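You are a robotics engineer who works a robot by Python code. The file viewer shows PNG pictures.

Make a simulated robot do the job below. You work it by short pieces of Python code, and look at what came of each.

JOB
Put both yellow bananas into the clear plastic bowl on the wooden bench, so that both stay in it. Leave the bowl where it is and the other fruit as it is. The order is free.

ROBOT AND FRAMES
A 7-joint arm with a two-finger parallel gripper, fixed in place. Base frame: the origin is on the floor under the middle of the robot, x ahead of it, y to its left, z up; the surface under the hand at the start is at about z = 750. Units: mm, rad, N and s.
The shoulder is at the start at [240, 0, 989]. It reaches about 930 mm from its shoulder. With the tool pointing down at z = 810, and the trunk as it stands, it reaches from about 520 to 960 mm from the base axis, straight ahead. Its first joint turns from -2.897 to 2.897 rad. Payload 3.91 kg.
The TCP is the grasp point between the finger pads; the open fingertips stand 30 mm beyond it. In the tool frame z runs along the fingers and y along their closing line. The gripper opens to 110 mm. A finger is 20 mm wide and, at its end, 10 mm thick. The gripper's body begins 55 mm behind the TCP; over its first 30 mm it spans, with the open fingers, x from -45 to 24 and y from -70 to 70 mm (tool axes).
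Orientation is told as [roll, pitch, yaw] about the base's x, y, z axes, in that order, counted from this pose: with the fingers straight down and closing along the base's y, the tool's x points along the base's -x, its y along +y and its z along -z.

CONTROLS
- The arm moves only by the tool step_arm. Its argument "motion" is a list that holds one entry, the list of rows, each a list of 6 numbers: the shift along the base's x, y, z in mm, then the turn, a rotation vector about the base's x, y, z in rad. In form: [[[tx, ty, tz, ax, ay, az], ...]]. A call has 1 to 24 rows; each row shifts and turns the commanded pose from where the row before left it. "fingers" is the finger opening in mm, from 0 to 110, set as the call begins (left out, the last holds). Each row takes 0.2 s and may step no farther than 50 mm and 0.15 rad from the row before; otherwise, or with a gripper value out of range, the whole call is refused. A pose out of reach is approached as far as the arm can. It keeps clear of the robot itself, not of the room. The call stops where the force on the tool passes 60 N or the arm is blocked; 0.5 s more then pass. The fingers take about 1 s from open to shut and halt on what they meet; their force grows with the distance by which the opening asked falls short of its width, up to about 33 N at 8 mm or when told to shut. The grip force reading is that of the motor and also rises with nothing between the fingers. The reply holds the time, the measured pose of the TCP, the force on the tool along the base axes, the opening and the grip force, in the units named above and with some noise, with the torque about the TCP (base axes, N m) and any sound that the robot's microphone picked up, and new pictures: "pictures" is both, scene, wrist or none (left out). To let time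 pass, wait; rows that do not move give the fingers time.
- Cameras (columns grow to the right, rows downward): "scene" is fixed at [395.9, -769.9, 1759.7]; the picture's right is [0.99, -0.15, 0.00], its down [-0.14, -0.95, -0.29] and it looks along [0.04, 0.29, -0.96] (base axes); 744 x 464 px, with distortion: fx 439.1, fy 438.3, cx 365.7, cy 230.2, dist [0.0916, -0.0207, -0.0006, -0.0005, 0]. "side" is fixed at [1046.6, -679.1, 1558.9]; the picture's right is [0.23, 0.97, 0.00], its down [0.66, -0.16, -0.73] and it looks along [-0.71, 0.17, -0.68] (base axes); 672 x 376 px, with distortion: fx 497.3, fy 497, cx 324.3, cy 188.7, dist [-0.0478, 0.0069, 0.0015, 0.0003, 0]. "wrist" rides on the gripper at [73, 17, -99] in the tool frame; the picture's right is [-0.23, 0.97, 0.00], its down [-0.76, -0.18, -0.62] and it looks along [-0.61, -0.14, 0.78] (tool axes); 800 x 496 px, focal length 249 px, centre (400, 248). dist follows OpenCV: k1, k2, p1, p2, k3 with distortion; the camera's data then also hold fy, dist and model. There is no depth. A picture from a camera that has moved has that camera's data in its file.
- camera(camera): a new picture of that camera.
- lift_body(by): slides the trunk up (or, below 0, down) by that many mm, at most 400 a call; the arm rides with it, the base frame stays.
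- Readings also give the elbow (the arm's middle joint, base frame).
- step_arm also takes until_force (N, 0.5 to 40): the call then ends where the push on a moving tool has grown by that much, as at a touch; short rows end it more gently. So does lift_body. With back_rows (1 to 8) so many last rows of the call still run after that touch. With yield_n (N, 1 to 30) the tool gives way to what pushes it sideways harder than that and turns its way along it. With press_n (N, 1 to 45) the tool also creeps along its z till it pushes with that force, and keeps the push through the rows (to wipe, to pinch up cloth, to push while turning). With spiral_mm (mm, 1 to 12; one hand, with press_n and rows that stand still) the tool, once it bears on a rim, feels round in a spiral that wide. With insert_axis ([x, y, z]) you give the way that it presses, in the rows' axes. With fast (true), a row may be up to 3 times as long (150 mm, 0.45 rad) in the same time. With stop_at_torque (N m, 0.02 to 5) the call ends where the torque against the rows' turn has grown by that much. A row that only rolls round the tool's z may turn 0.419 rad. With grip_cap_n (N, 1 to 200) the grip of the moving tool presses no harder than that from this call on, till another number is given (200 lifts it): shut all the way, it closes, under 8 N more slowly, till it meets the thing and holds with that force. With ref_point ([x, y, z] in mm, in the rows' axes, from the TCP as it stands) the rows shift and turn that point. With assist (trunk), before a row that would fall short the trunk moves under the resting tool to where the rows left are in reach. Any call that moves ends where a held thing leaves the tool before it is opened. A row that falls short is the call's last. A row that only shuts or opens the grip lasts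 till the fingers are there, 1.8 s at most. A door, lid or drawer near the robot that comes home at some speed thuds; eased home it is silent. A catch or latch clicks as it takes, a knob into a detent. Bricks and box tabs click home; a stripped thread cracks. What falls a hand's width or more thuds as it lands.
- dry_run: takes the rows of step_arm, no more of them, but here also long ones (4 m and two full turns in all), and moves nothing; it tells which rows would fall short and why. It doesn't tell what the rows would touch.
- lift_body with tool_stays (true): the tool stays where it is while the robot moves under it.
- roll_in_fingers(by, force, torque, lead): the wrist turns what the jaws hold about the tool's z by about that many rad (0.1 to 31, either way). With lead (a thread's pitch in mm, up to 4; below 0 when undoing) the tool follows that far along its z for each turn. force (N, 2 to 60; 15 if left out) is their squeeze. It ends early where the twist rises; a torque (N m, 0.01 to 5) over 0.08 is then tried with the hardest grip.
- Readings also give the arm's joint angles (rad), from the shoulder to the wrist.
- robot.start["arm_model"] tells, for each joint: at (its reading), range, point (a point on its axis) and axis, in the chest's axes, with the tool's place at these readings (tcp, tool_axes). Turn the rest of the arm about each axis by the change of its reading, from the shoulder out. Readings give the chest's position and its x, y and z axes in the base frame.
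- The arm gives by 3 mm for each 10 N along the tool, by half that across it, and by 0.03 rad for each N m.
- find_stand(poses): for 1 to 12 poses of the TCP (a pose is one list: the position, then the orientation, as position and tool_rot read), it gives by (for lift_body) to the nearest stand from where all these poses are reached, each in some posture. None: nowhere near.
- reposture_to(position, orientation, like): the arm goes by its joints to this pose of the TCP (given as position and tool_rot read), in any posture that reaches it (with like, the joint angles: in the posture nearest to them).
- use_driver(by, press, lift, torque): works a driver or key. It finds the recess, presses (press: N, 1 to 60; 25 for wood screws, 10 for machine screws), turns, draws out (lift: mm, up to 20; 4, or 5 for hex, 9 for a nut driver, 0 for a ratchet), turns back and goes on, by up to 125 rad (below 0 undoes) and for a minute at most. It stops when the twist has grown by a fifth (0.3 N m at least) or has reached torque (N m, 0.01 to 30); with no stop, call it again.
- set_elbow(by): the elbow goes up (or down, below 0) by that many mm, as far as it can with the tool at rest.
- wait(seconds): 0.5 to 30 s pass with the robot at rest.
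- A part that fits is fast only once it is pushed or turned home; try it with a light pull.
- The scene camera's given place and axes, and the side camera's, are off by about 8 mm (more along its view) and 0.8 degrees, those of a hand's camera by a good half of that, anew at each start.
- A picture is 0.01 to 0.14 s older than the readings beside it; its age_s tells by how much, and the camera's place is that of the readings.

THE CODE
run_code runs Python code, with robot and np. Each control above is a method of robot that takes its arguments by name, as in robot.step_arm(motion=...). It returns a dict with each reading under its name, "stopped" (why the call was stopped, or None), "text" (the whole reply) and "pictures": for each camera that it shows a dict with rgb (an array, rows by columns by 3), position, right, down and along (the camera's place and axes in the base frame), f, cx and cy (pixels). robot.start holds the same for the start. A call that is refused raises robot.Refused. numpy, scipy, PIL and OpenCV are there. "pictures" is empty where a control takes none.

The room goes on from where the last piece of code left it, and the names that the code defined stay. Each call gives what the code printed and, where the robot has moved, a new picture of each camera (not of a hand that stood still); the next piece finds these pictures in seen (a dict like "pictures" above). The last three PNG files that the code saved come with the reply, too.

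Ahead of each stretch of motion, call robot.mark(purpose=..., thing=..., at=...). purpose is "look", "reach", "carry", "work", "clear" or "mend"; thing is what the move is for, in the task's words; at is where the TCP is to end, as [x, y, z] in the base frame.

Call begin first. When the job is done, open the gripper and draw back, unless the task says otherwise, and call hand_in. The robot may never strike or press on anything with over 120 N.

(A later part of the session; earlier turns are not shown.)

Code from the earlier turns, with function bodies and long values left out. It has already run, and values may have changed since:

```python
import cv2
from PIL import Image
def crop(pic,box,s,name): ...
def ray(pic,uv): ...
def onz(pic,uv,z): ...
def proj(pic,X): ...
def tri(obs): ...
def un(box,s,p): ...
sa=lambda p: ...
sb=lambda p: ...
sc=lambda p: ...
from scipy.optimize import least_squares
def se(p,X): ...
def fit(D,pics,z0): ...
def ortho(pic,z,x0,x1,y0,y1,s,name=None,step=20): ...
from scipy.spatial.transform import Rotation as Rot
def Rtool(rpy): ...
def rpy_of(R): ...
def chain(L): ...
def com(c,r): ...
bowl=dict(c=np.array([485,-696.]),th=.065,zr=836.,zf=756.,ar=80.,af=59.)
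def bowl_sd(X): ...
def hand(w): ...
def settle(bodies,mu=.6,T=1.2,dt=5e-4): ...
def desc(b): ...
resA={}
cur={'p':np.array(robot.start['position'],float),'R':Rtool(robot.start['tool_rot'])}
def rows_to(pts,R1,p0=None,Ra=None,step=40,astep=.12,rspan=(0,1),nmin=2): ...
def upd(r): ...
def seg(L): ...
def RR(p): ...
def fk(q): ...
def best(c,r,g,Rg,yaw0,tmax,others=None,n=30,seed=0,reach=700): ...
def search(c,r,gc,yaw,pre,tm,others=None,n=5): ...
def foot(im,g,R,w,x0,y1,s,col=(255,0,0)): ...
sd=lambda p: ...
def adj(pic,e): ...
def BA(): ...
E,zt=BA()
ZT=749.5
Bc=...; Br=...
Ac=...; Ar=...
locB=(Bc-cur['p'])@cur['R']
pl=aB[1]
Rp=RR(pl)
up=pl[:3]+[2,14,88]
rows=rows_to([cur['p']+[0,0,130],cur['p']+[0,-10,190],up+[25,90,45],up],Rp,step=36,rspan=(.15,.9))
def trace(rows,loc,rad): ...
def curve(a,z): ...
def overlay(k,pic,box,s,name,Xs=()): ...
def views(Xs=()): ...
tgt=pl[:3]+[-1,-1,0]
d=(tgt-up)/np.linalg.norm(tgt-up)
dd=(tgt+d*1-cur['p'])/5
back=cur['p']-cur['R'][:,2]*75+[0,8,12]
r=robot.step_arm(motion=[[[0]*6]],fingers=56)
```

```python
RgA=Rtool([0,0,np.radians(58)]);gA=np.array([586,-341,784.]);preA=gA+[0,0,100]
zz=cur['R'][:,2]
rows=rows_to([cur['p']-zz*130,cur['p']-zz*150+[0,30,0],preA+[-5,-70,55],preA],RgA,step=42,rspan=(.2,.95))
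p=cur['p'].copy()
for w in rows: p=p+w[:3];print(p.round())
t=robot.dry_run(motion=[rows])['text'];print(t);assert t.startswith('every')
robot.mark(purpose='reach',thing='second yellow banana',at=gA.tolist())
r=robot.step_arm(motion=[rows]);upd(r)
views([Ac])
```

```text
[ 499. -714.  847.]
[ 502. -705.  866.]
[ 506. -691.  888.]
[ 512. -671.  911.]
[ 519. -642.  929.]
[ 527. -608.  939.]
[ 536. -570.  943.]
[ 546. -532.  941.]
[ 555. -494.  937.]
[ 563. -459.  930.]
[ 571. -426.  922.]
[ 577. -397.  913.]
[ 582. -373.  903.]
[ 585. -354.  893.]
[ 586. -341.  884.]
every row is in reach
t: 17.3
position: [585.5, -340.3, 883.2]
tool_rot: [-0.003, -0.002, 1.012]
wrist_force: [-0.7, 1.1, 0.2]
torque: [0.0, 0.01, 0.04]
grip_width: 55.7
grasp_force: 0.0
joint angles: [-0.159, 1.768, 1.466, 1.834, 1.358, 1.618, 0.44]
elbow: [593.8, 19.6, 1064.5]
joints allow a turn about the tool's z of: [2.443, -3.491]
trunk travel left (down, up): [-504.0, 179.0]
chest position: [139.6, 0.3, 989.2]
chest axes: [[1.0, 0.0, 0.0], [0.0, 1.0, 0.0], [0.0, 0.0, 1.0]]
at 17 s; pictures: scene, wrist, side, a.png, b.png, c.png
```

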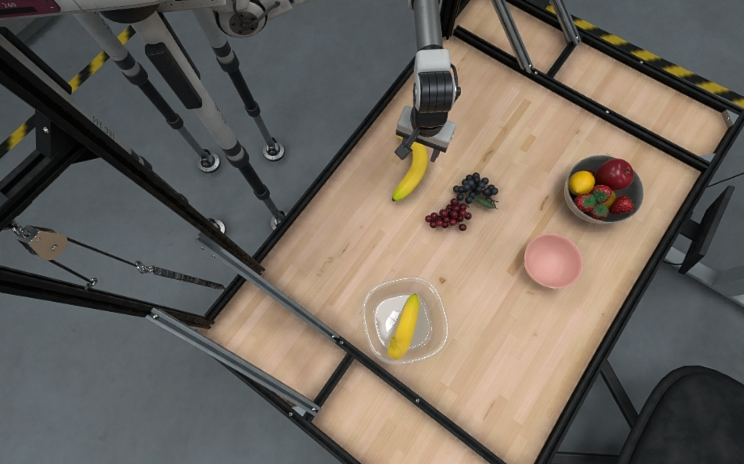

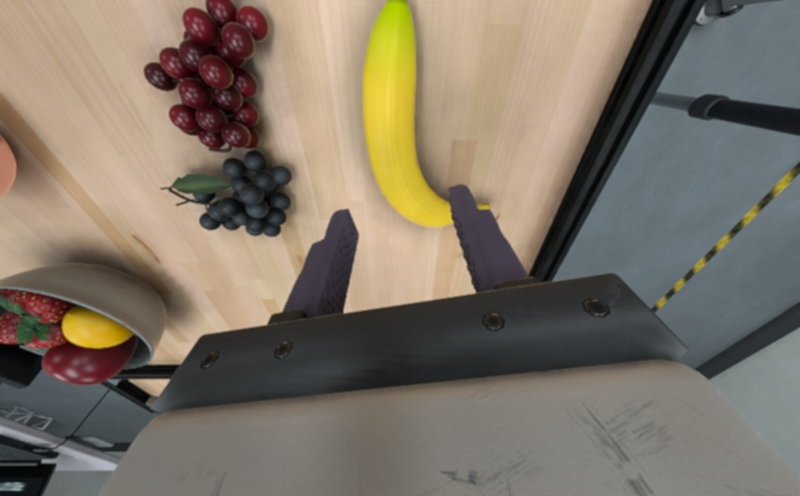

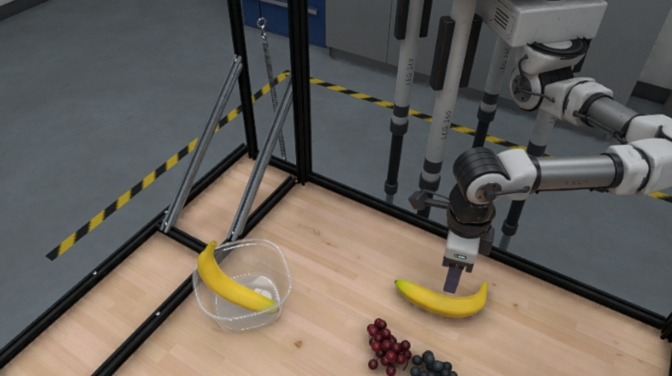

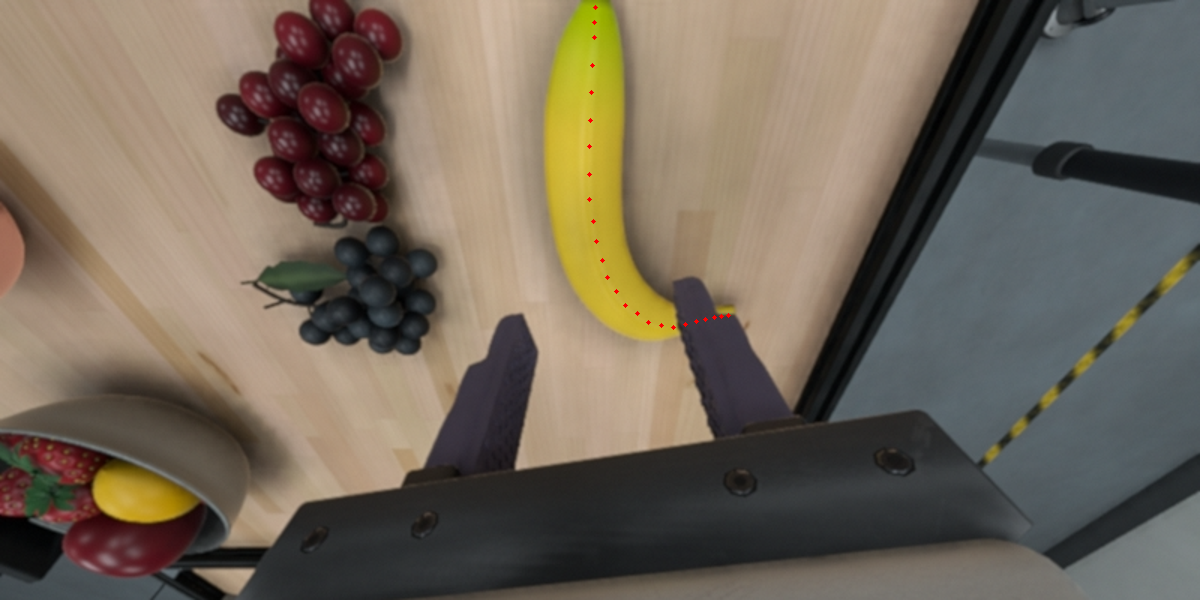

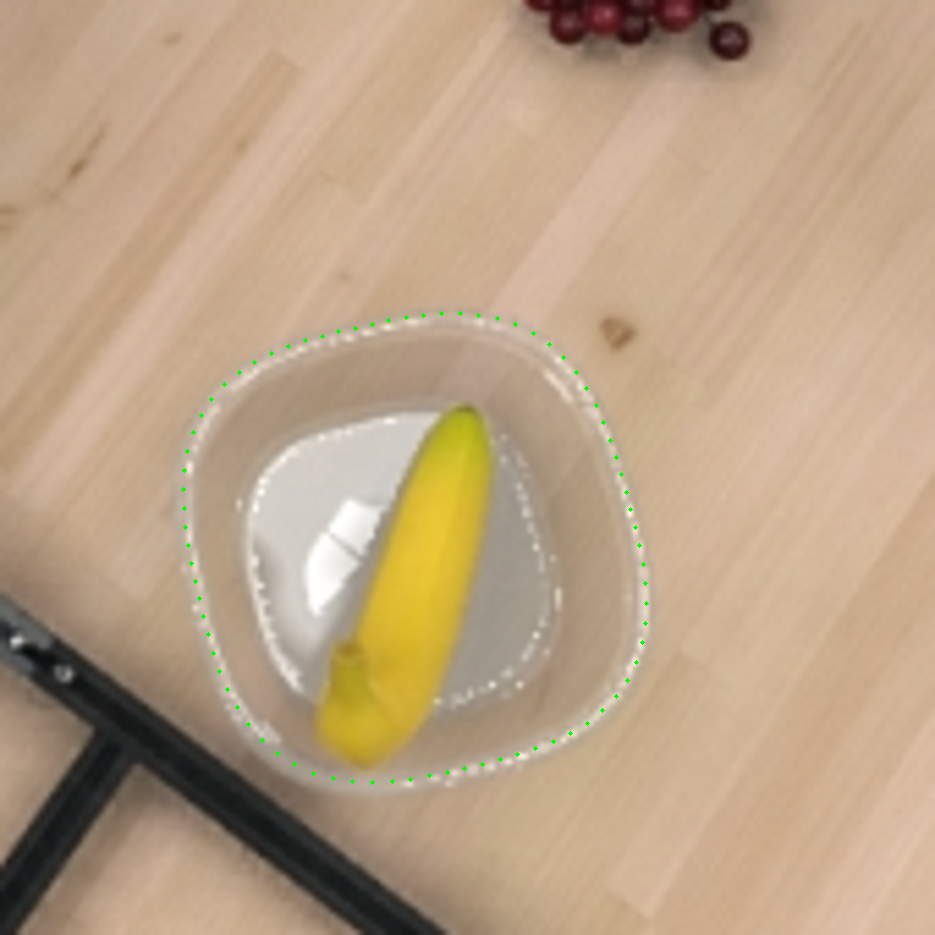

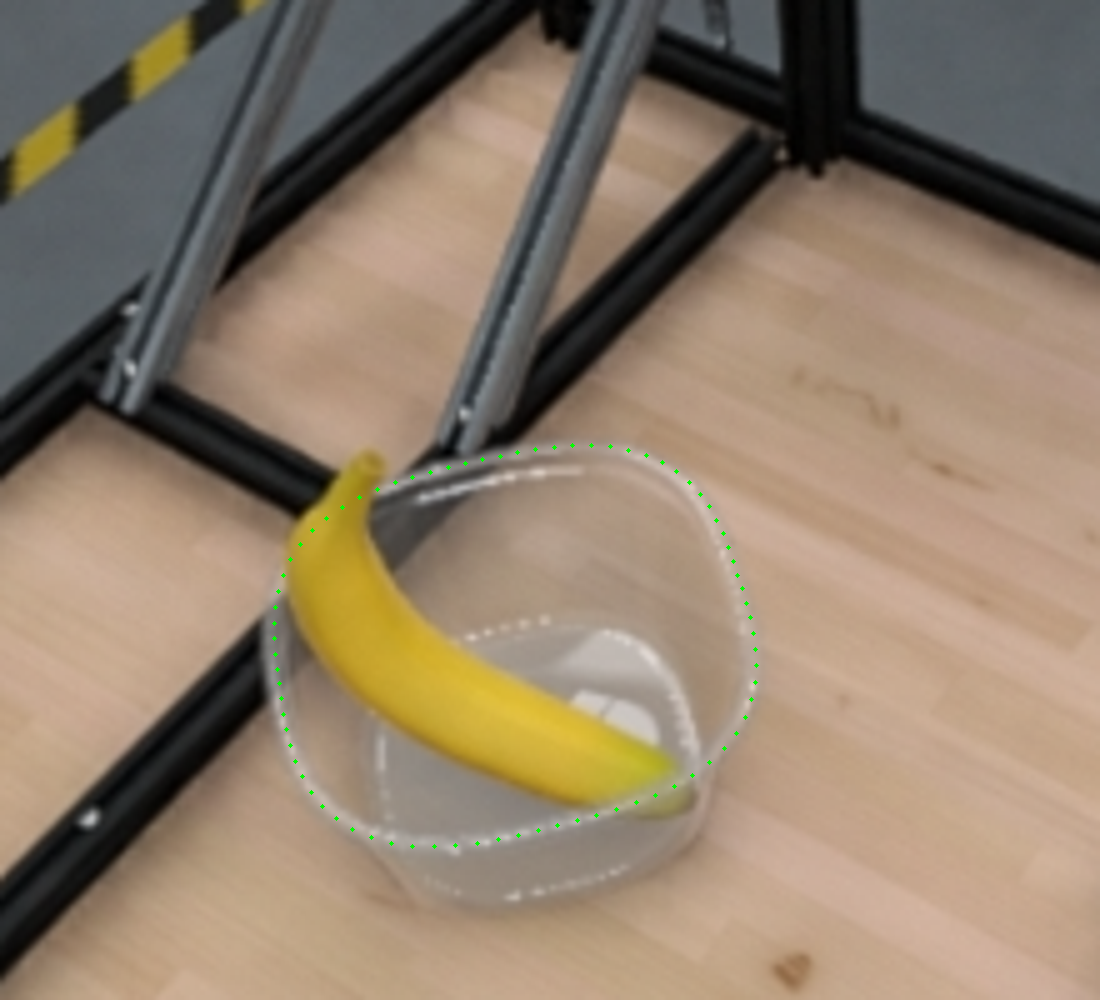

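```python
P3=dict(seen);S3=adj(P3['scene'],E['scene']);D3=adj(P3['side'],E['side'])
s3=lambda p:un((330,220),5.5,p);d3=lambda p:un((140,150),5,p)
tip=tri([(S3,s3((467,408))),(D3,d3((694,803)))]);stem=tri([(S3,s3((347,655))),(D3,d3((371,463)))]);print(tip,stem)
def outline(pic,box):
    h=cv2.cvtColor(cv2.resize(np.ascontiguousarray(pic['rgb'][box[1]:box[3],box[0]:box[2]]),None,fx=4,fy=4,interpolation=cv2.INTER_CUBIC),cv2.COLOR_RGB2HSV)
    m=((h[...,0]>19)&(h[...,0]<45)&(h[...,1]>135)).astype('u1')
    c=max(cv2.findContours(m,cv2.RETR_EXTERNAL,cv2.CHAIN_APPROX_NONE)[0],key=cv2.contourArea)[::8,0]
    return (c+.5)/4-.5+box[:2]
rays=[(pc['position'],np.array([ray(pc,q)[1] for q in outline(pc,b)])) for pc,b in((S3,(350,270,460,380)),(D3,(170,220,310,345)))]
mB=com(Bc,Br)
def posed(x): return (Bc-mB)@Rot.from_rotvec(x[3:]).as_matrix().T+x[:3]
def dense(X,r):
    t=np.linspace(0,len(r)-1,100);return np.stack([np.interp(t,np.arange(len(r)),X[:,i]) for i in range(3)],1),np.interp(t,np.arange(len(r)),r)
def rs(x):
    X0=posed(x);X,rr=dense(X0,Br);o=[X0[0]-tip[0],X0[-1]-stem[0]]
    for p,V in rays: o.append((np.linalg.norm(np.cross((X-p)[None],V[:,None]),axis=2)-rr[None]).min(1))
    return np.concatenate(o)
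R_,_=Rot.align_vectors([tip[0]-[488,-725,800],stem[0]-[488,-725,800]],[Bc[0]-mB,Bc[-1]-mB])
s=least_squares(rs,np.r_[488,-725,800,R_.as_rotvec()],loss='soft_l1');Brest=(posed(s.x),Br);print(s.fun.std(),desc(Brest))
bowl['c']=np.array([486.6,-699.])
print((bowl_sd(Brest[0])-Br).round())
print(desc(settle([Brest],.8,T=.6)[0]))
for pre in(-.25,0,.25):
    resA[pre]=v=search(Ac,Ar,(586,-341),58,pre,.62,others=Brest,n=7);print('pre',pre)
    for a in v[:6]:
        print(' ',a[1],desc((a[2],Ar)))
        s=settle([Brest,(a[2],Ar)],.8,T=.7);print('      ->',desc(s[1]),'| B',com(*s[0]).round())
```

```text
(array([ 526.13, -641.93,  758.13]), [np.float64(0.07711510234334487), np.float64(0.07711510234347782)]) (array([ 450.89, -736.24,  891.26]), [np.float64(0.8038645143546295), np.float64(0.8038645143546737)])
2.190789339885975 com [ 482. -721.  800.] tip [ 523. -646.  760.] stem [ 450. -738.  892.] top 897
[-1. -1. -3. -3. -4. -2.  0.  4.  7. 11. 16. 20. 14. 10.  7.  6.  5. 10.
 18. 28. 38. 46. 53. 59. 64.]
com [ 479. -722.  798.] tip [ 518. -644.  764.] stem [ 430. -741.  883.] top 888
pre -0.25
  [ 499.45 -667.66  833.12   -3.1   -40.59   25.92] com [ 505. -659.  815.] tip [ 433. -672.  757.] stem [ 547. -579.  843.] top 865
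      -> com [ 505. -660.  815.] tip [ 433. -672.  757.] stem [ 548. -580.  842.] top 864 | B [ 480. -724.  799.]
  [ 518.26 -689.89  830.17  -61.99   -0.88  180.55] com [ 509. -702.  816.] tip [ 518. -790.  848.] stem [ 431. -653.  794.] top 857
      -> com [ 509. -701.  816.] tip [ 521. -788.  846.] stem [ 430. -653.  797.] top 856 | B [ 480. -723.  798.]
  [ 504.65 -669.28  835.11  -31.8   -36.11  -11.38] com [ 513. -666.  817.] tip [ 441. -658.  757.] stem [ 583. -606.  835.] top 864
      -> com [ 513. -666.  816.] tip [ 440. -658.  758.] stem [ 581. -605.  837.] top 864 | B [ 481. -724.  798.]
  [ 493.45 -664.3   830.02  -39.14   22.07  254.3 ] com [ 484. -678.  818.] tip [ 547. -746.  803.] stem [ 397. -683.  852.] top 858
      -> com [ 486. -678.  817.] tip [ 552. -744.  814.] stem [ 403. -677.  861.] top 867 | B [ 481. -724.  798.]
  [ 455.07 -679.83  831.75  -34.9   -13.13  377.4 ] com [ 462. -693.  818.] tip [ 545. -660.  790.] stem [ 441. -777.  857.] top 863
      -> com [ 464. -697.  821.] tip [ 548. -667.  792.] stem [ 438. -782.  850.] top 858 | B [ 481. -724.  798.]
  [ 510.36 -672.89  834.28  -39.8   -47.54  245.69] com [ 512. -687.  819.] tip [ 572. -751.  850.] stem [ 423. -697.  788.] top 860
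      -> com [ 513. -685.  814.] tip [ 572. -745.  854.] stem [ 423. -696.  787.] top 862 | B [ 481. -724.  799.]
pre 0
  [ 498.61 -667.68  827.54  -27.78  -46.25  297.8 ] com [ 504. -682.  814.] tip [ 584. -702.  858.] stem [ 433. -738.  787.] top 866
      -> com [ 491. -663.  800.] tip [ 566. -655.  856.] stem [ 429. -734.  792.] top 862 | B [ 479. -723.  798.]
  [ 505.66 -667.78  827.77  -37.91  -38.61  274.59] com [ 508. -683.  814.] tip [ 581. -721.  858.] stem [ 426. -721.  787.] top 866
      -> com [ 507. -681.  813.] tip [ 581. -718.  857.] stem [ 426. -721.  787.] top 865 | B [ 480. -723.  798.]
  [ 519.   -692.86  831.58  -39.12    7.38  184.68] com [ 508. -702.  816.] tip [ 523. -788.  848.] stem [ 427. -657.  797.] top 857
      -> com [ 508. -700.  816.] tip [ 526. -787.  847.] stem [ 426. -658.  800.] top 856 | B [ 480. -723.  798.]
  [ 486.08 -666.42  829.73  -27.91  -41.32  324.93] com [ 493. -680.  817.] tip [ 580. -678.  852.] stem [ 435. -754.  805.] top 860
      -> com [ 486. -671.  802.] tip [ 564. -649.  850.] stem [ 429. -746.  811.] top 857 | B [ 479. -724.  799.]
  [ 515.3  -685.59  834.26  -47.65  -20.1   186.19] com [ 510. -696.  818.] tip [ 521. -779.  860.] stem [ 434. -660.  774.] top 869
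      -> com [ 511. -698.  815.] tip [ 527. -785.  844.] stem [ 433. -660.  778.] top 855 | B [ 480. -724.  798.]
  [ 501.07 -677.85  835.07  -34.06  -51.81  -18.03] com [ 513. -675.  818.] tip [ 439. -657.  764.] stem [ 589. -623.  835.] top 863
      -> com [ 512. -675.  818.] tip [ 438. -657.  765.] stem [ 588. -622.  837.] top 863 | B [ 481. -724.  798.]
pre 0.25
  [ 494.3  -667.32  826.41  -27.94  -25.08  317.87] com [ 498. -682.  812.] tip [ 581. -681.  855.] stem [ 441. -754.  792.] top 863
      -> com [ 485. -668.  799.] tip [ 560. -645.  851.] stem [ 435. -748.  797.] top 857 | B [ 479. -722.  799.]
  [ 506.52 -667.88  828.17  -27.08  -18.25  279.56] com [ 506. -681.  813.] tip [ 581. -714.  857.] stem [ 428. -726.  785.] top 865
      -> com [ 505. -678.  811.] tip [ 581. -708.  856.] stem [ 427. -725.  785.] top 864 | B [ 480. -723.  798.]
  [ 507.27 -667.41  831.09  -28.15  -39.08  236.6 ] com [ 507. -679.  814.] tip [ 548. -740.  873.] stem [ 432. -690.  758.] top 879
      -> com [ 511. -678.  807.] tip [ 568. -741.  847.] stem [ 432. -690.  759.] top 856 | B [ 480. -724.  798.]
  [ 518.64 -693.15  836.67  -25.47   -1.27  176.5 ] com [ 509. -699.  819.] tip [ 515. -782.  862.] stem [ 435. -655.  782.] top 870
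      -> com [ 510. -701.  816.] tip [ 519. -789.  846.] stem [ 433. -654.  786.] top 856 | B [ 480. -724.  798.]
  [ 487.34 -707.42  845.01  -61.34    9.04   15.22] com [ 484. -710.  825.] tip [ 395. -698.  850.] stem [ 535. -666.  759.] top 863
      -> com [ 483. -711.  822.] tip [ 392. -700.  843.] stem [ 536. -665.  758.] top 857 | B [ 480. -724.  799.]
  [ 476.02 -707.5   847.71  -46.58  -10.42   39.25] com [ 475. -708.  827.] tip [ 384. -722.  847.] stem [ 515. -643.  772.] top 861
      -> com [ 475. -711.  825.] tip [ 385. -723.  848.] stem [ 516. -641.  776.] top 861 | B [ 480. -724.  799.]
at 17 s; pictures: none, as the robot has not moved
```

```python
def hand(w):
    f=[(x,s*(w/2+t),z) for x in(-10,0,10) for s in(-1,1) for z,t in((30,0),(30,10),(15,10),(0,15),(-25,15),(-55,15))]
    b=[(x,y,z) for x in(-26,0,26) for y in np.linspace(-70,70,11) for z in(-55,-75,-100)]+[(-48,y,z) for y in(-25,0,25) for z in(-65,-100)]
    c=[(73+x,17+y,-99+z) for x in(-20,20) for y in(-25,25) for z in(-15,15)]
    return np.array(f,float),np.array(b+c,float)
def dn(X,r,n=49):
    t=np.linspace(0,len(r)-1,n);return np.stack([np.interp(t,np.arange(len(r)),X[:,i]) for i in range(3)],1),np.interp(t,np.arange(len(r)),r)
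cands={}
for nm,pre,y in(('par',-.25,.3),('turn',.15,3.1)):
    Rg=Rtool([0,-pre,np.radians(58)]);g=np.array([586,-341,ZT+17.])-Rg[:,2]*18
    u=sorted([a for a in best(Ac,Ar,g,Rg,y,.6,others=Brest,n=24) if abs(a[1][5]-100*y)<22],key=lambda a:a[0]);a=cands[nm]=u[0]
    print(nm,a[1],desc((a[2],Ar)))
    rng=np.random.default_rng(1)
    for mu in(.3,.5,.8,1.,1.):
        s=settle([dn(*Brest),dn(a[2]+np.r_[rng.normal(0,2,2),4],Ar)],mu,T=.8,dt=4e-4);print('   ',mu,desc(s[1]),'| B',com(*s[0]).round(),s[0][0][-1].round())
```

```text
par [ 494.48 -667.22  833.88   -5.95  -43.5    37.93] com [ 499. -659.  816.] tip [ 431. -684.  757.] stem [ 533. -574.  837.] top 864
    0.3 com [ 501. -660.  814.] tip [ 431. -682.  757.] stem [ 530. -576.  846.] top 864 | B [ 482. -724.  798.] [ 431. -739.  881.]
    0.5 com [ 500. -661.  815.] tip [ 431. -685.  757.] stem [ 534. -576.  838.] top 863 | B [ 482. -724.  798.] [ 433. -741.  883.]
    0.8 com [ 501. -659.  815.] tip [ 431. -681.  757.] stem [ 535. -575.  840.] top 864 | B [ 480. -725.  799.] [ 436. -742.  885.]
    1.0 com [ 501. -659.  815.] tip [ 431. -682.  757.] stem [ 533. -574.  841.] top 864 | B [ 480. -724.  799.] [ 433. -742.  884.]
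    1.0 com [ 500. -660.  815.] tip [ 431. -683.  757.] stem [ 534. -575.  839.] top 863 | B [ 480. -725.  799.] [ 436. -742.  886.]
turn [ 495.24 -667.7   826.47  -31.16  -32.21  309.87] com [ 500. -682.  813.] tip [ 582. -689.  856.] stem [ 435. -749.  794.] top 864
    0.3 com [ 490. -662.  797.] tip [ 562. -650.  856.] stem [ 431. -735.  787.] top 861 | B [ 482. -724.  798.] [ 429. -739.  880.]
    0.5 com [ 487. -667.  795.] tip [ 558. -646.  853.] stem [ 434. -744.  791.] top 858 | B [ 481. -724.  799.] [ 433. -741.  884.]
    0.8 com [ 486. -665.  801.] tip [ 557. -641.  857.] stem [ 429. -739.  804.] top 862 | B [ 479. -723.  799.] [ 417. -739.  875.]
    1.0 com [ 487. -667.  804.] tip [ 560. -642.  858.] stem [ 423. -735.  816.] top 863 | B [ 479. -724.  799.] [ 420. -738.  878.]
    1.0 com [ 486. -665.  802.] tip [ 557. -640.  857.] stem [ 428. -740.  808.] top 862 | B [ 479. -723.  799.] [ 416. -738.  874.]
at 17 s; pictures: none, as the robot has not moved
```

```python
RgA=Rtool([0,-.15,np.radians(58)]);gA=np.array([586,-341,ZT+17.])-RgA[:,2]*18.5
Bd=dn(*Brest)
def clear(p,R,loc,w=40):
    X=loc@R.T+p;f,b=hand(w);H=np.r_[f,b]@R.T+p
    dB=lambda Y:(np.linalg.norm(Y[:,None]-Bd[0][None],axis=2)-Bd[1][None]).min(1)
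    return np.array([(bowl_sd(X)-Ar).min(),(dB(X)-Ar).min(),bowl_sd(H).min(),dB(H).min()])
locA=(Ac-gA)@RgA
u=best(Ac,Ar,gA,RgA,2.9,.6,others=Brest,n=40,seed=3);u=sorted([a for a in u if 255<a[1][5]<325 and a[0]<816],key=lambda a:a[1][5])
last=0
for a in u:
    if a[1][5]-last<3: continue
    last=a[1][5];R=RR(a[1]);bb=[]
    for dx in range(-20,61,10):
        for dy in range(0,71,10):
            d=np.array([dx,dy,75.]);bb.append((min(clear(a[1][:3]+d*f,R,locA).min()/f**.7 for f in(.1,.25,.4,.55,.7,.85,1)),dx,dy))
    print(a[1],desc((a[2],Ar)),max(bb))
```

```text
[ 505.41 -667.66  828.44  -30.43  -27.21  278.99] com [ 506. -682.  813.] tip [ 581. -716.  858.] stem [ 427. -725.  785.] top 865 (np.float64(20.51749782808571), 20, 10)
[ 499.78 -667.43  828.23  -24.13  -33.79  301.02] com [ 504. -681.  813.] tip [ 584. -698.  858.] stem [ 436. -741.  785.] top 866 (np.float64(20.337829820873196), -10, 20)
[ 495.42 -667.64  826.96  -30.35  -32.07  308.5 ] com [ 500. -682.  812.] tip [ 582. -691.  856.] stem [ 435. -748.  792.] top 864 (np.float64(17.872429453025557), 0, 30)
at 17 s; pictures: none, as the robot has not moved
```

```python
aA=min(u,key=lambda a:abs(a[1][5]-305));pl=aA[1];Rp=RR(pl);up=pl[:3]+[0,25,80]
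t=robot.dry_run(motion=[seg([(gA,RgA),(gA+[0,0,120],RgA),(up,Rp),(pl[:3],Rp)])])['text'];print(t);assert t.startswith('every')
rows=rows_to([gA-RgA[:,2]*65,gA-RgA[:,2]*40,gA],RgA,step=20,rspan=(0,.6))
r=robot.step_arm(motion=[rows]);upd(r);print(gA)
assert r['stopped'] is None and np.linalg.norm(r['wrist_force'])<3 and abs((cur['p']-gA)@RgA[:,1])<4
r=robot.step_arm(motion=[[[0]*6]],fingers=0,grip_cap_n=16);upd(r)
overlay('wrist',robot.camera(camera='wrist')['pictures']['wrist'],(0,0,800,400),1.5,'a.png',[Ac])
```

```text
every row is in reach
t: 19.1
position: [585.0, -343.7, 784.1]
tool_rot: [0.0, -0.15, 1.011]
wrist_force: [0.2, 0.5, 0.1]
torque: [0.0, 0.02, 0.01]
grip_width: 55.7
grasp_force: 0.1
joint angles: [-0.063, 1.698, 1.674, 1.831, 1.529, 1.58, 0.372]
elbow: [600.2, -10.5, 1029.4]
joints allow a turn about the tool's z of: [2.618, -3.491]
trunk travel left (down, up): [-504.0, 179.0]
chest position: [139.6, 0.3, 988.7]
chest axes: [[1.0, 0.0, 0.0], [0.0, 1.0, 0.0], [0.0, 0.0, 1.0]]
[ 584.53 -343.34  784.79]
t: 20.5
position: [584.9, -343.6, 784.2]
tool_rot: [0.0, -0.15, 1.011]
wrist_force: [0.2, -0.1, 0.2]
mean force: [-0.09, -0.26, -0.03]
torque: [0.0, -0.01, 0.0]
grip_width: 37.9
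grasp_force: 15.5
joint angles: [-0.063, 1.698, 1.674, 1.831, 1.527, 1.58, 0.372]
elbow: [600.2, -10.5, 1029.4]
joints allow a turn about the tool's z of: [2.618, -3.491]
trunk travel left (down, up): [-504.0, 179.0]
chest position: [139.6, 0.3, 988.7]
chest axes: [[1.0, 0.0, 0.0], [0.0, 1.0, 0.0], [0.0, 0.0, 1.0]]
at 21 s; pictures: scene, wrist, side, a.png
```

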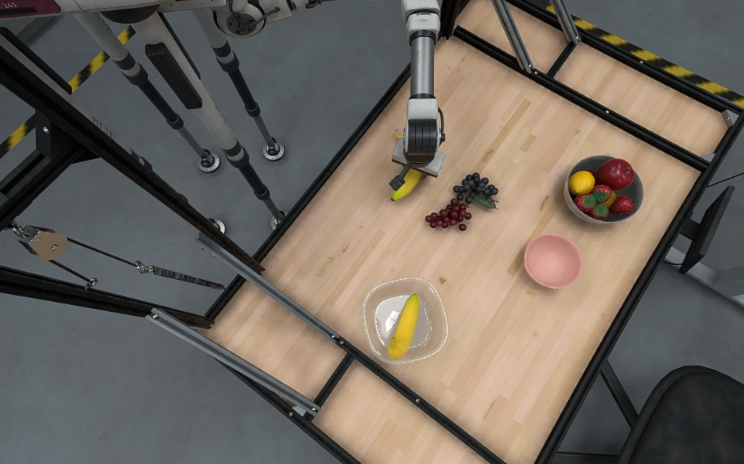

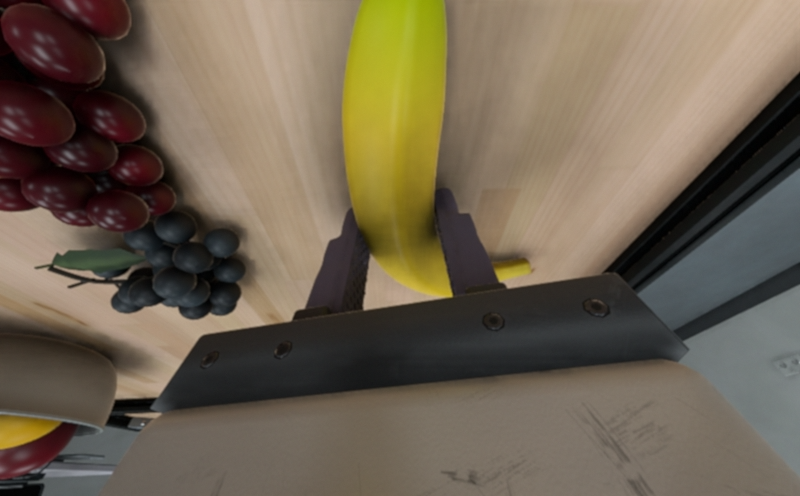

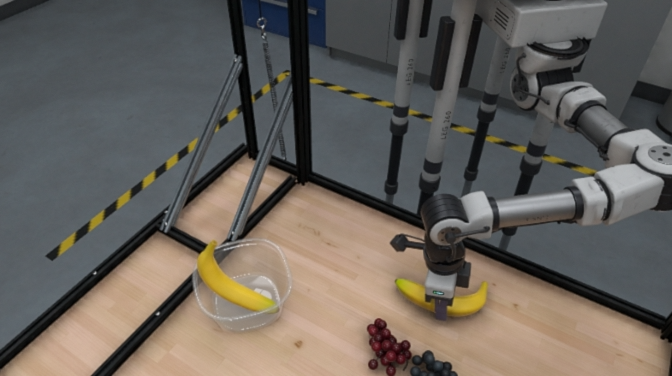

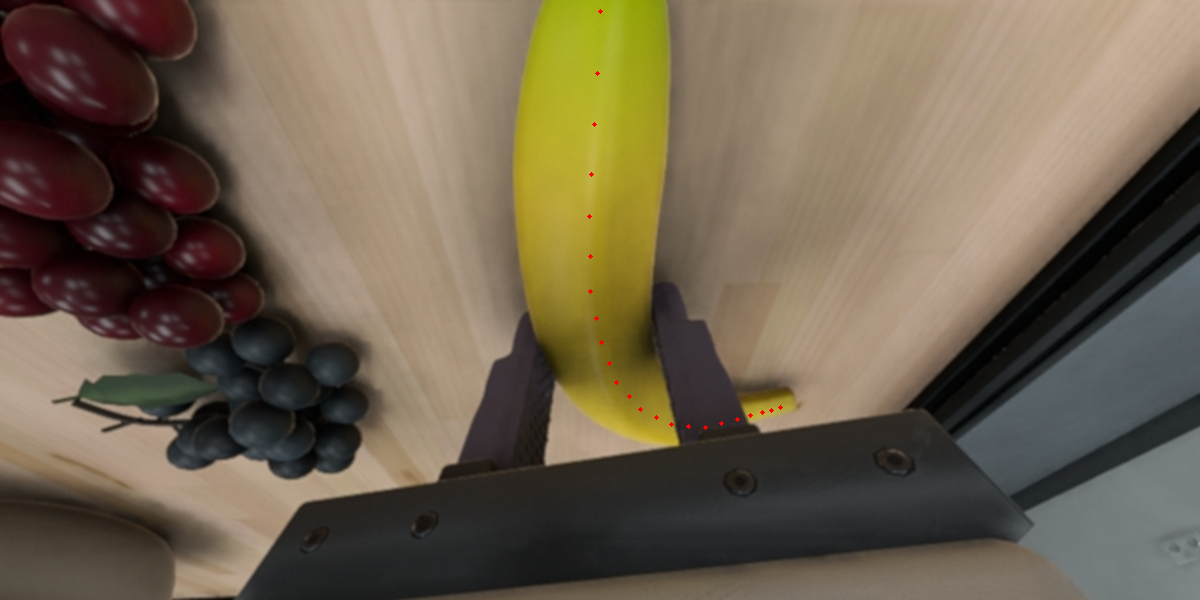

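```python
locA=(Ac-cur['p'])@cur['R']
rows=rows_to([cur['p']+[0,0,120],cur['p']+[-5,-10,175],up+[15,80,45],up],Rp,step=36,astep=.145,rspan=(.07,.97))
print(len(rows));assert len(rows)<=24
p,R=cur['p'].copy(),cur['R'].copy();ok=True
for w in rows:
    p=p+w[:3];R=Rot.from_rotvec(w[3:]).as_matrix()@R;X=locA@R.T+p
    cb=np.min(np.hypot(np.maximum(np.linalg.norm(X[:,:2]-bowl['c'],axis=1)-95,0),np.maximum(X[:,2]-bowl['zr'],0))-Ar);cB=clear(p,R,locA)[[1,3]].min()
    cg=np.min(np.hypot(np.maximum(np.linalg.norm(X[:,:2]-[660,-460],axis=1)-80,0),np.maximum(X[:,2]-805,0))-Ar)
    print(p.round(),round((X[:,2]-Ar).min()),round(cb),round(cB),round(cg));ok&=min(cb,cB,cg)>12
t=robot.dry_run(motion=[rows])['text'];print(t);assert ok and t.startswith('every')
robot.mark(purpose='carry',thing='second yellow banana',at=pl[:3].tolist())
r=robot.step_arm(motion=[rows]);upd(r);print(up,pl)
views([locA@cur['R'].T+cur['p'],Brest[0]])
```

```text
22
[ 585. -344.  794.] 757 194 230 35
[ 585. -344.  806.] 769 193 230 35
[ 585. -344.  820.] 783 191 230 33
[ 584. -346.  837.] 799 184 227 32
[ 583. -349.  855.] 816 177 225 36
[ 581. -355.  874.] 833 170 224 48
[ 577. -365.  893.] 850 163 222 62
[ 572. -380.  909.] 863 155 219 75
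[ 566. -400.  921.] 873 148 215 84
[ 558. -422.  930.] 879 141 209 90
[ 551. -445.  935.] 883 135 203 94
[ 544. -469.  938.] 884 129 197 98
[ 536. -492.  938.] 884 121 189 103
[ 529. -515.  938.] 882 95 174 110
[ 523. -537.  936.] 880 71 160 118
[ 517. -558.  933.] 877 57 127 127
[ 511. -577.  929.] 874 48 98 135
[ 507. -595.  925.] 870 40 72 143
[ 503. -610.  921.] 866 36 50 150
[ 500. -623.  916.] 862 32 31 155
[ 497. -634.  911.] 858 28 20 160
[ 495. -643.  907.] 853 23 16 164
every row is in reach
t: 25.3
position: [495.5, -642.9, 908.1]
tool_rot: [0.302, 0.331, 3.136]
wrist_force: [0.0, 0.2, -0.8]
torque: [0.0, 0.01, -0.01]
grip_width: 37.9
grasp_force: 15.3
joint angles: [0.613, 1.885, 1.71, 1.269, 1.63, 1.335, -1.85]
elbow: [503.8, -225.4, 1095.1]
joints allow a turn about the tool's z of: [4.712, -1.222]
trunk travel left (down, up): [-504.0, 179.0]
chest position: [138.6, -0.4, 987.7]
chest axes: [[1.0, 0.0, -0.0001], [0.0, 1.0, 0.0001], [0.0001, -0.0001, 1.0]]
[ 495.42 -642.64  906.96] [ 495.42 -667.64  826.96  -30.35  -32.07  308.5 ]
at 25 s; pictures: scene, wrist, side, a.png, b.png, c.png
```

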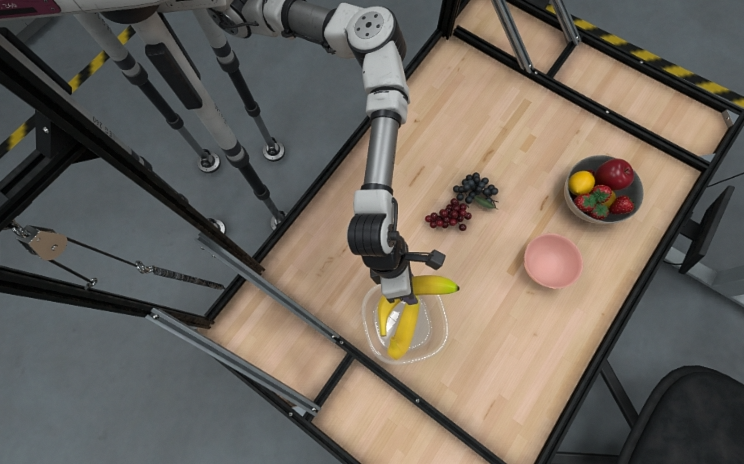

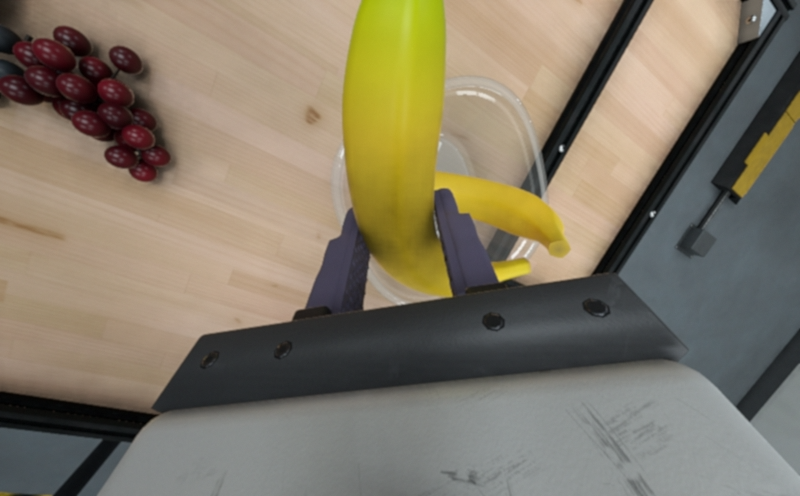

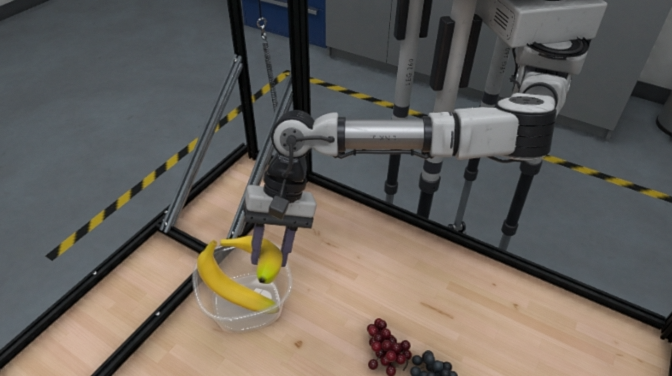

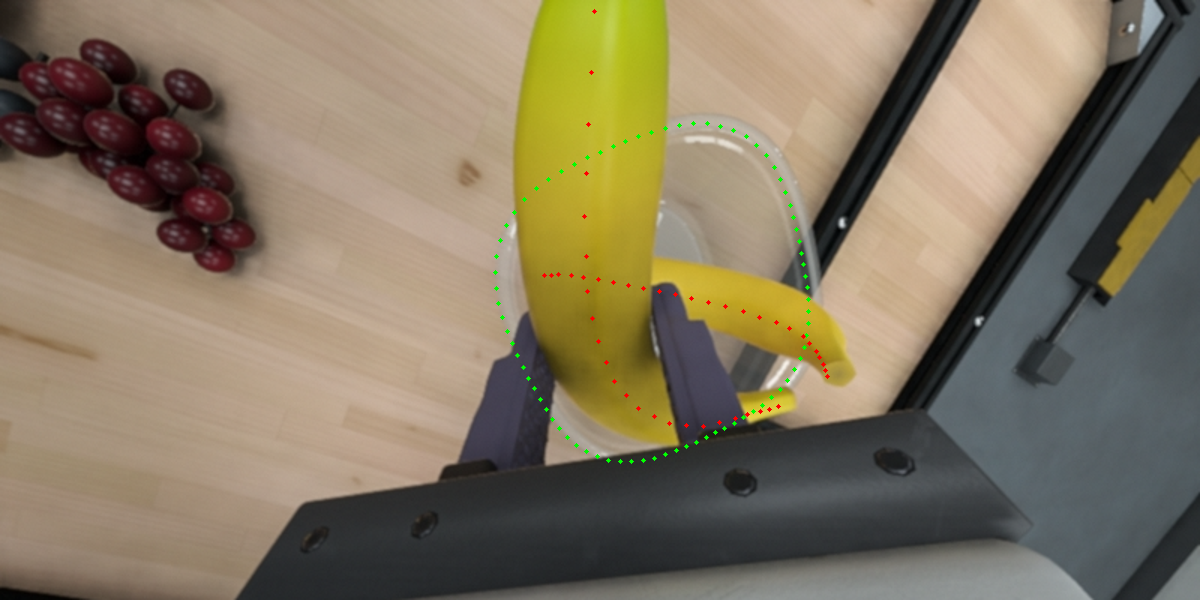

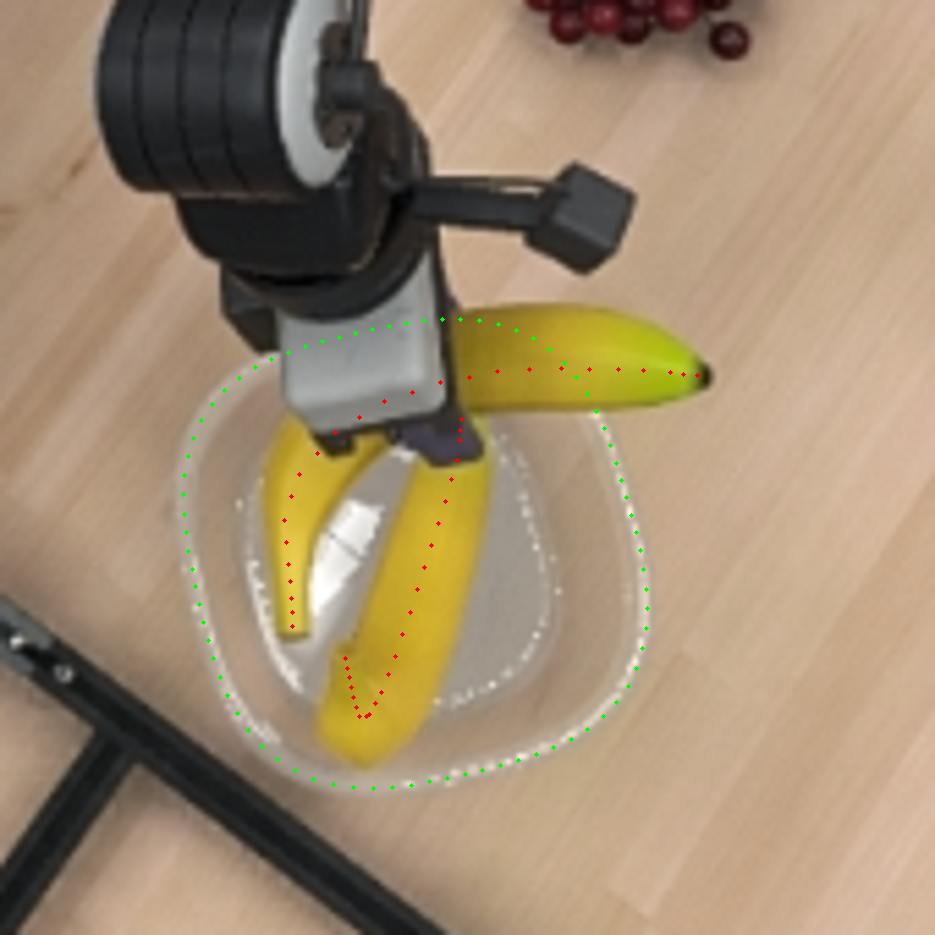

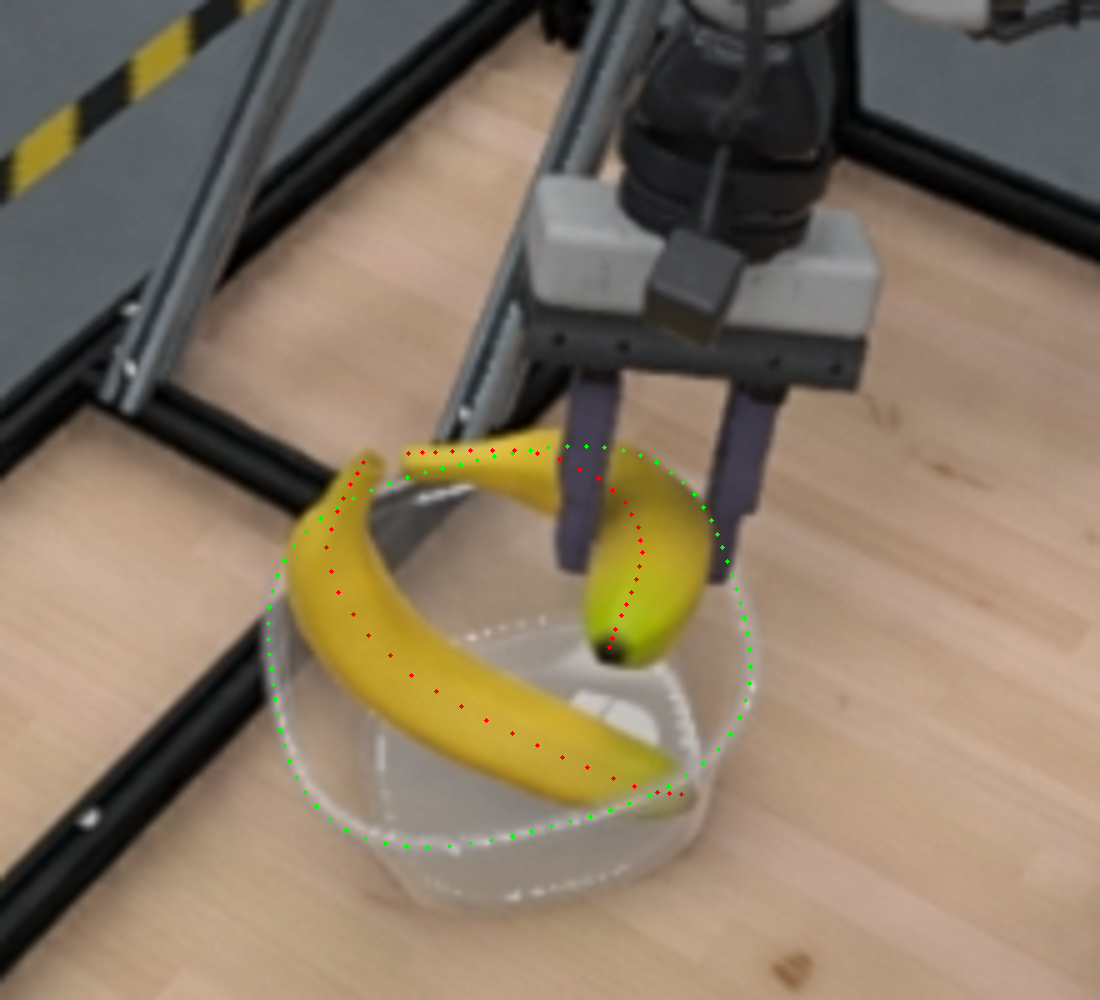

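```python
tgt=pl[:3]+[0,1,0];d=(tgt-up)/np.linalg.norm(tgt-up)
r=robot.step_arm(motion=[rows_to([tgt-d*15],Rp,step=21)]);upd(r)
assert r['stopped'] is None and np.linalg.norm(r['wrist_force'])<3
dd=(tgt+d*2-cur['p'])/5
r=robot.step_arm(motion=[[list(dd)+[0,0,0]]*5],until_force=2);upd(r)
views([locA@cur['R'].T+cur['p'],Brest[0]])
```

```text
t: 26.7
position: [497.1, -663.0, 840.0]
tool_rot: [0.291, 0.33, 3.129]
wrist_force: [0.0, 0.2, -0.2]
torque: [0.03, -0.04, -0.03]
grip_width: 37.9
grasp_force: 15.0
joint angles: [0.679, 1.782, 1.78, 1.189, 1.696, 1.265, -1.854]
elbow: [493.1, -248.7, 1055.9]
joints allow a turn about the tool's z of: [4.712, -1.222]
trunk travel left (down, up): [-504.0, 179.0]
chest position: [138.5, -0.4, 987.7]
chest axes: [[1.0, 0.0, 0.0], [0.0, 1.0, 0.0001], [0.0, -0.0001, 1.0]]
t: 28.1
position: [494.2, -664.9, 835.3]
tool_rot: [0.293, 0.333, 3.129]
wrist_force: [-1.2, -0.6, -0.5]
torque: [0.02, -0.02, 0.0]
grip_width: 37.9
grasp_force: 14.8
joint angles: [0.682, 1.775, 1.785, 1.19, 1.703, 1.258, -1.862]
elbow: [495.0, -250.8, 1051.7]
joints allow a turn about the tool's z of: [4.887, -1.047]
trunk travel left (down, up): [-503.0, 179.0]
chest position: [138.5, -0.3, 987.7]
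chest axes: [[1.0, 0.0, 0.0], [0.0, 1.0, 0.0], [0.0, 0.0, 1.0]]
stopped in row 4: the force on the tool changed by as much as was asked; the commanded pose now lies on the row's line, as far along as the tool got
at 28 s; pictures: scene, wrist, side, a.png, b.png, c.png
```

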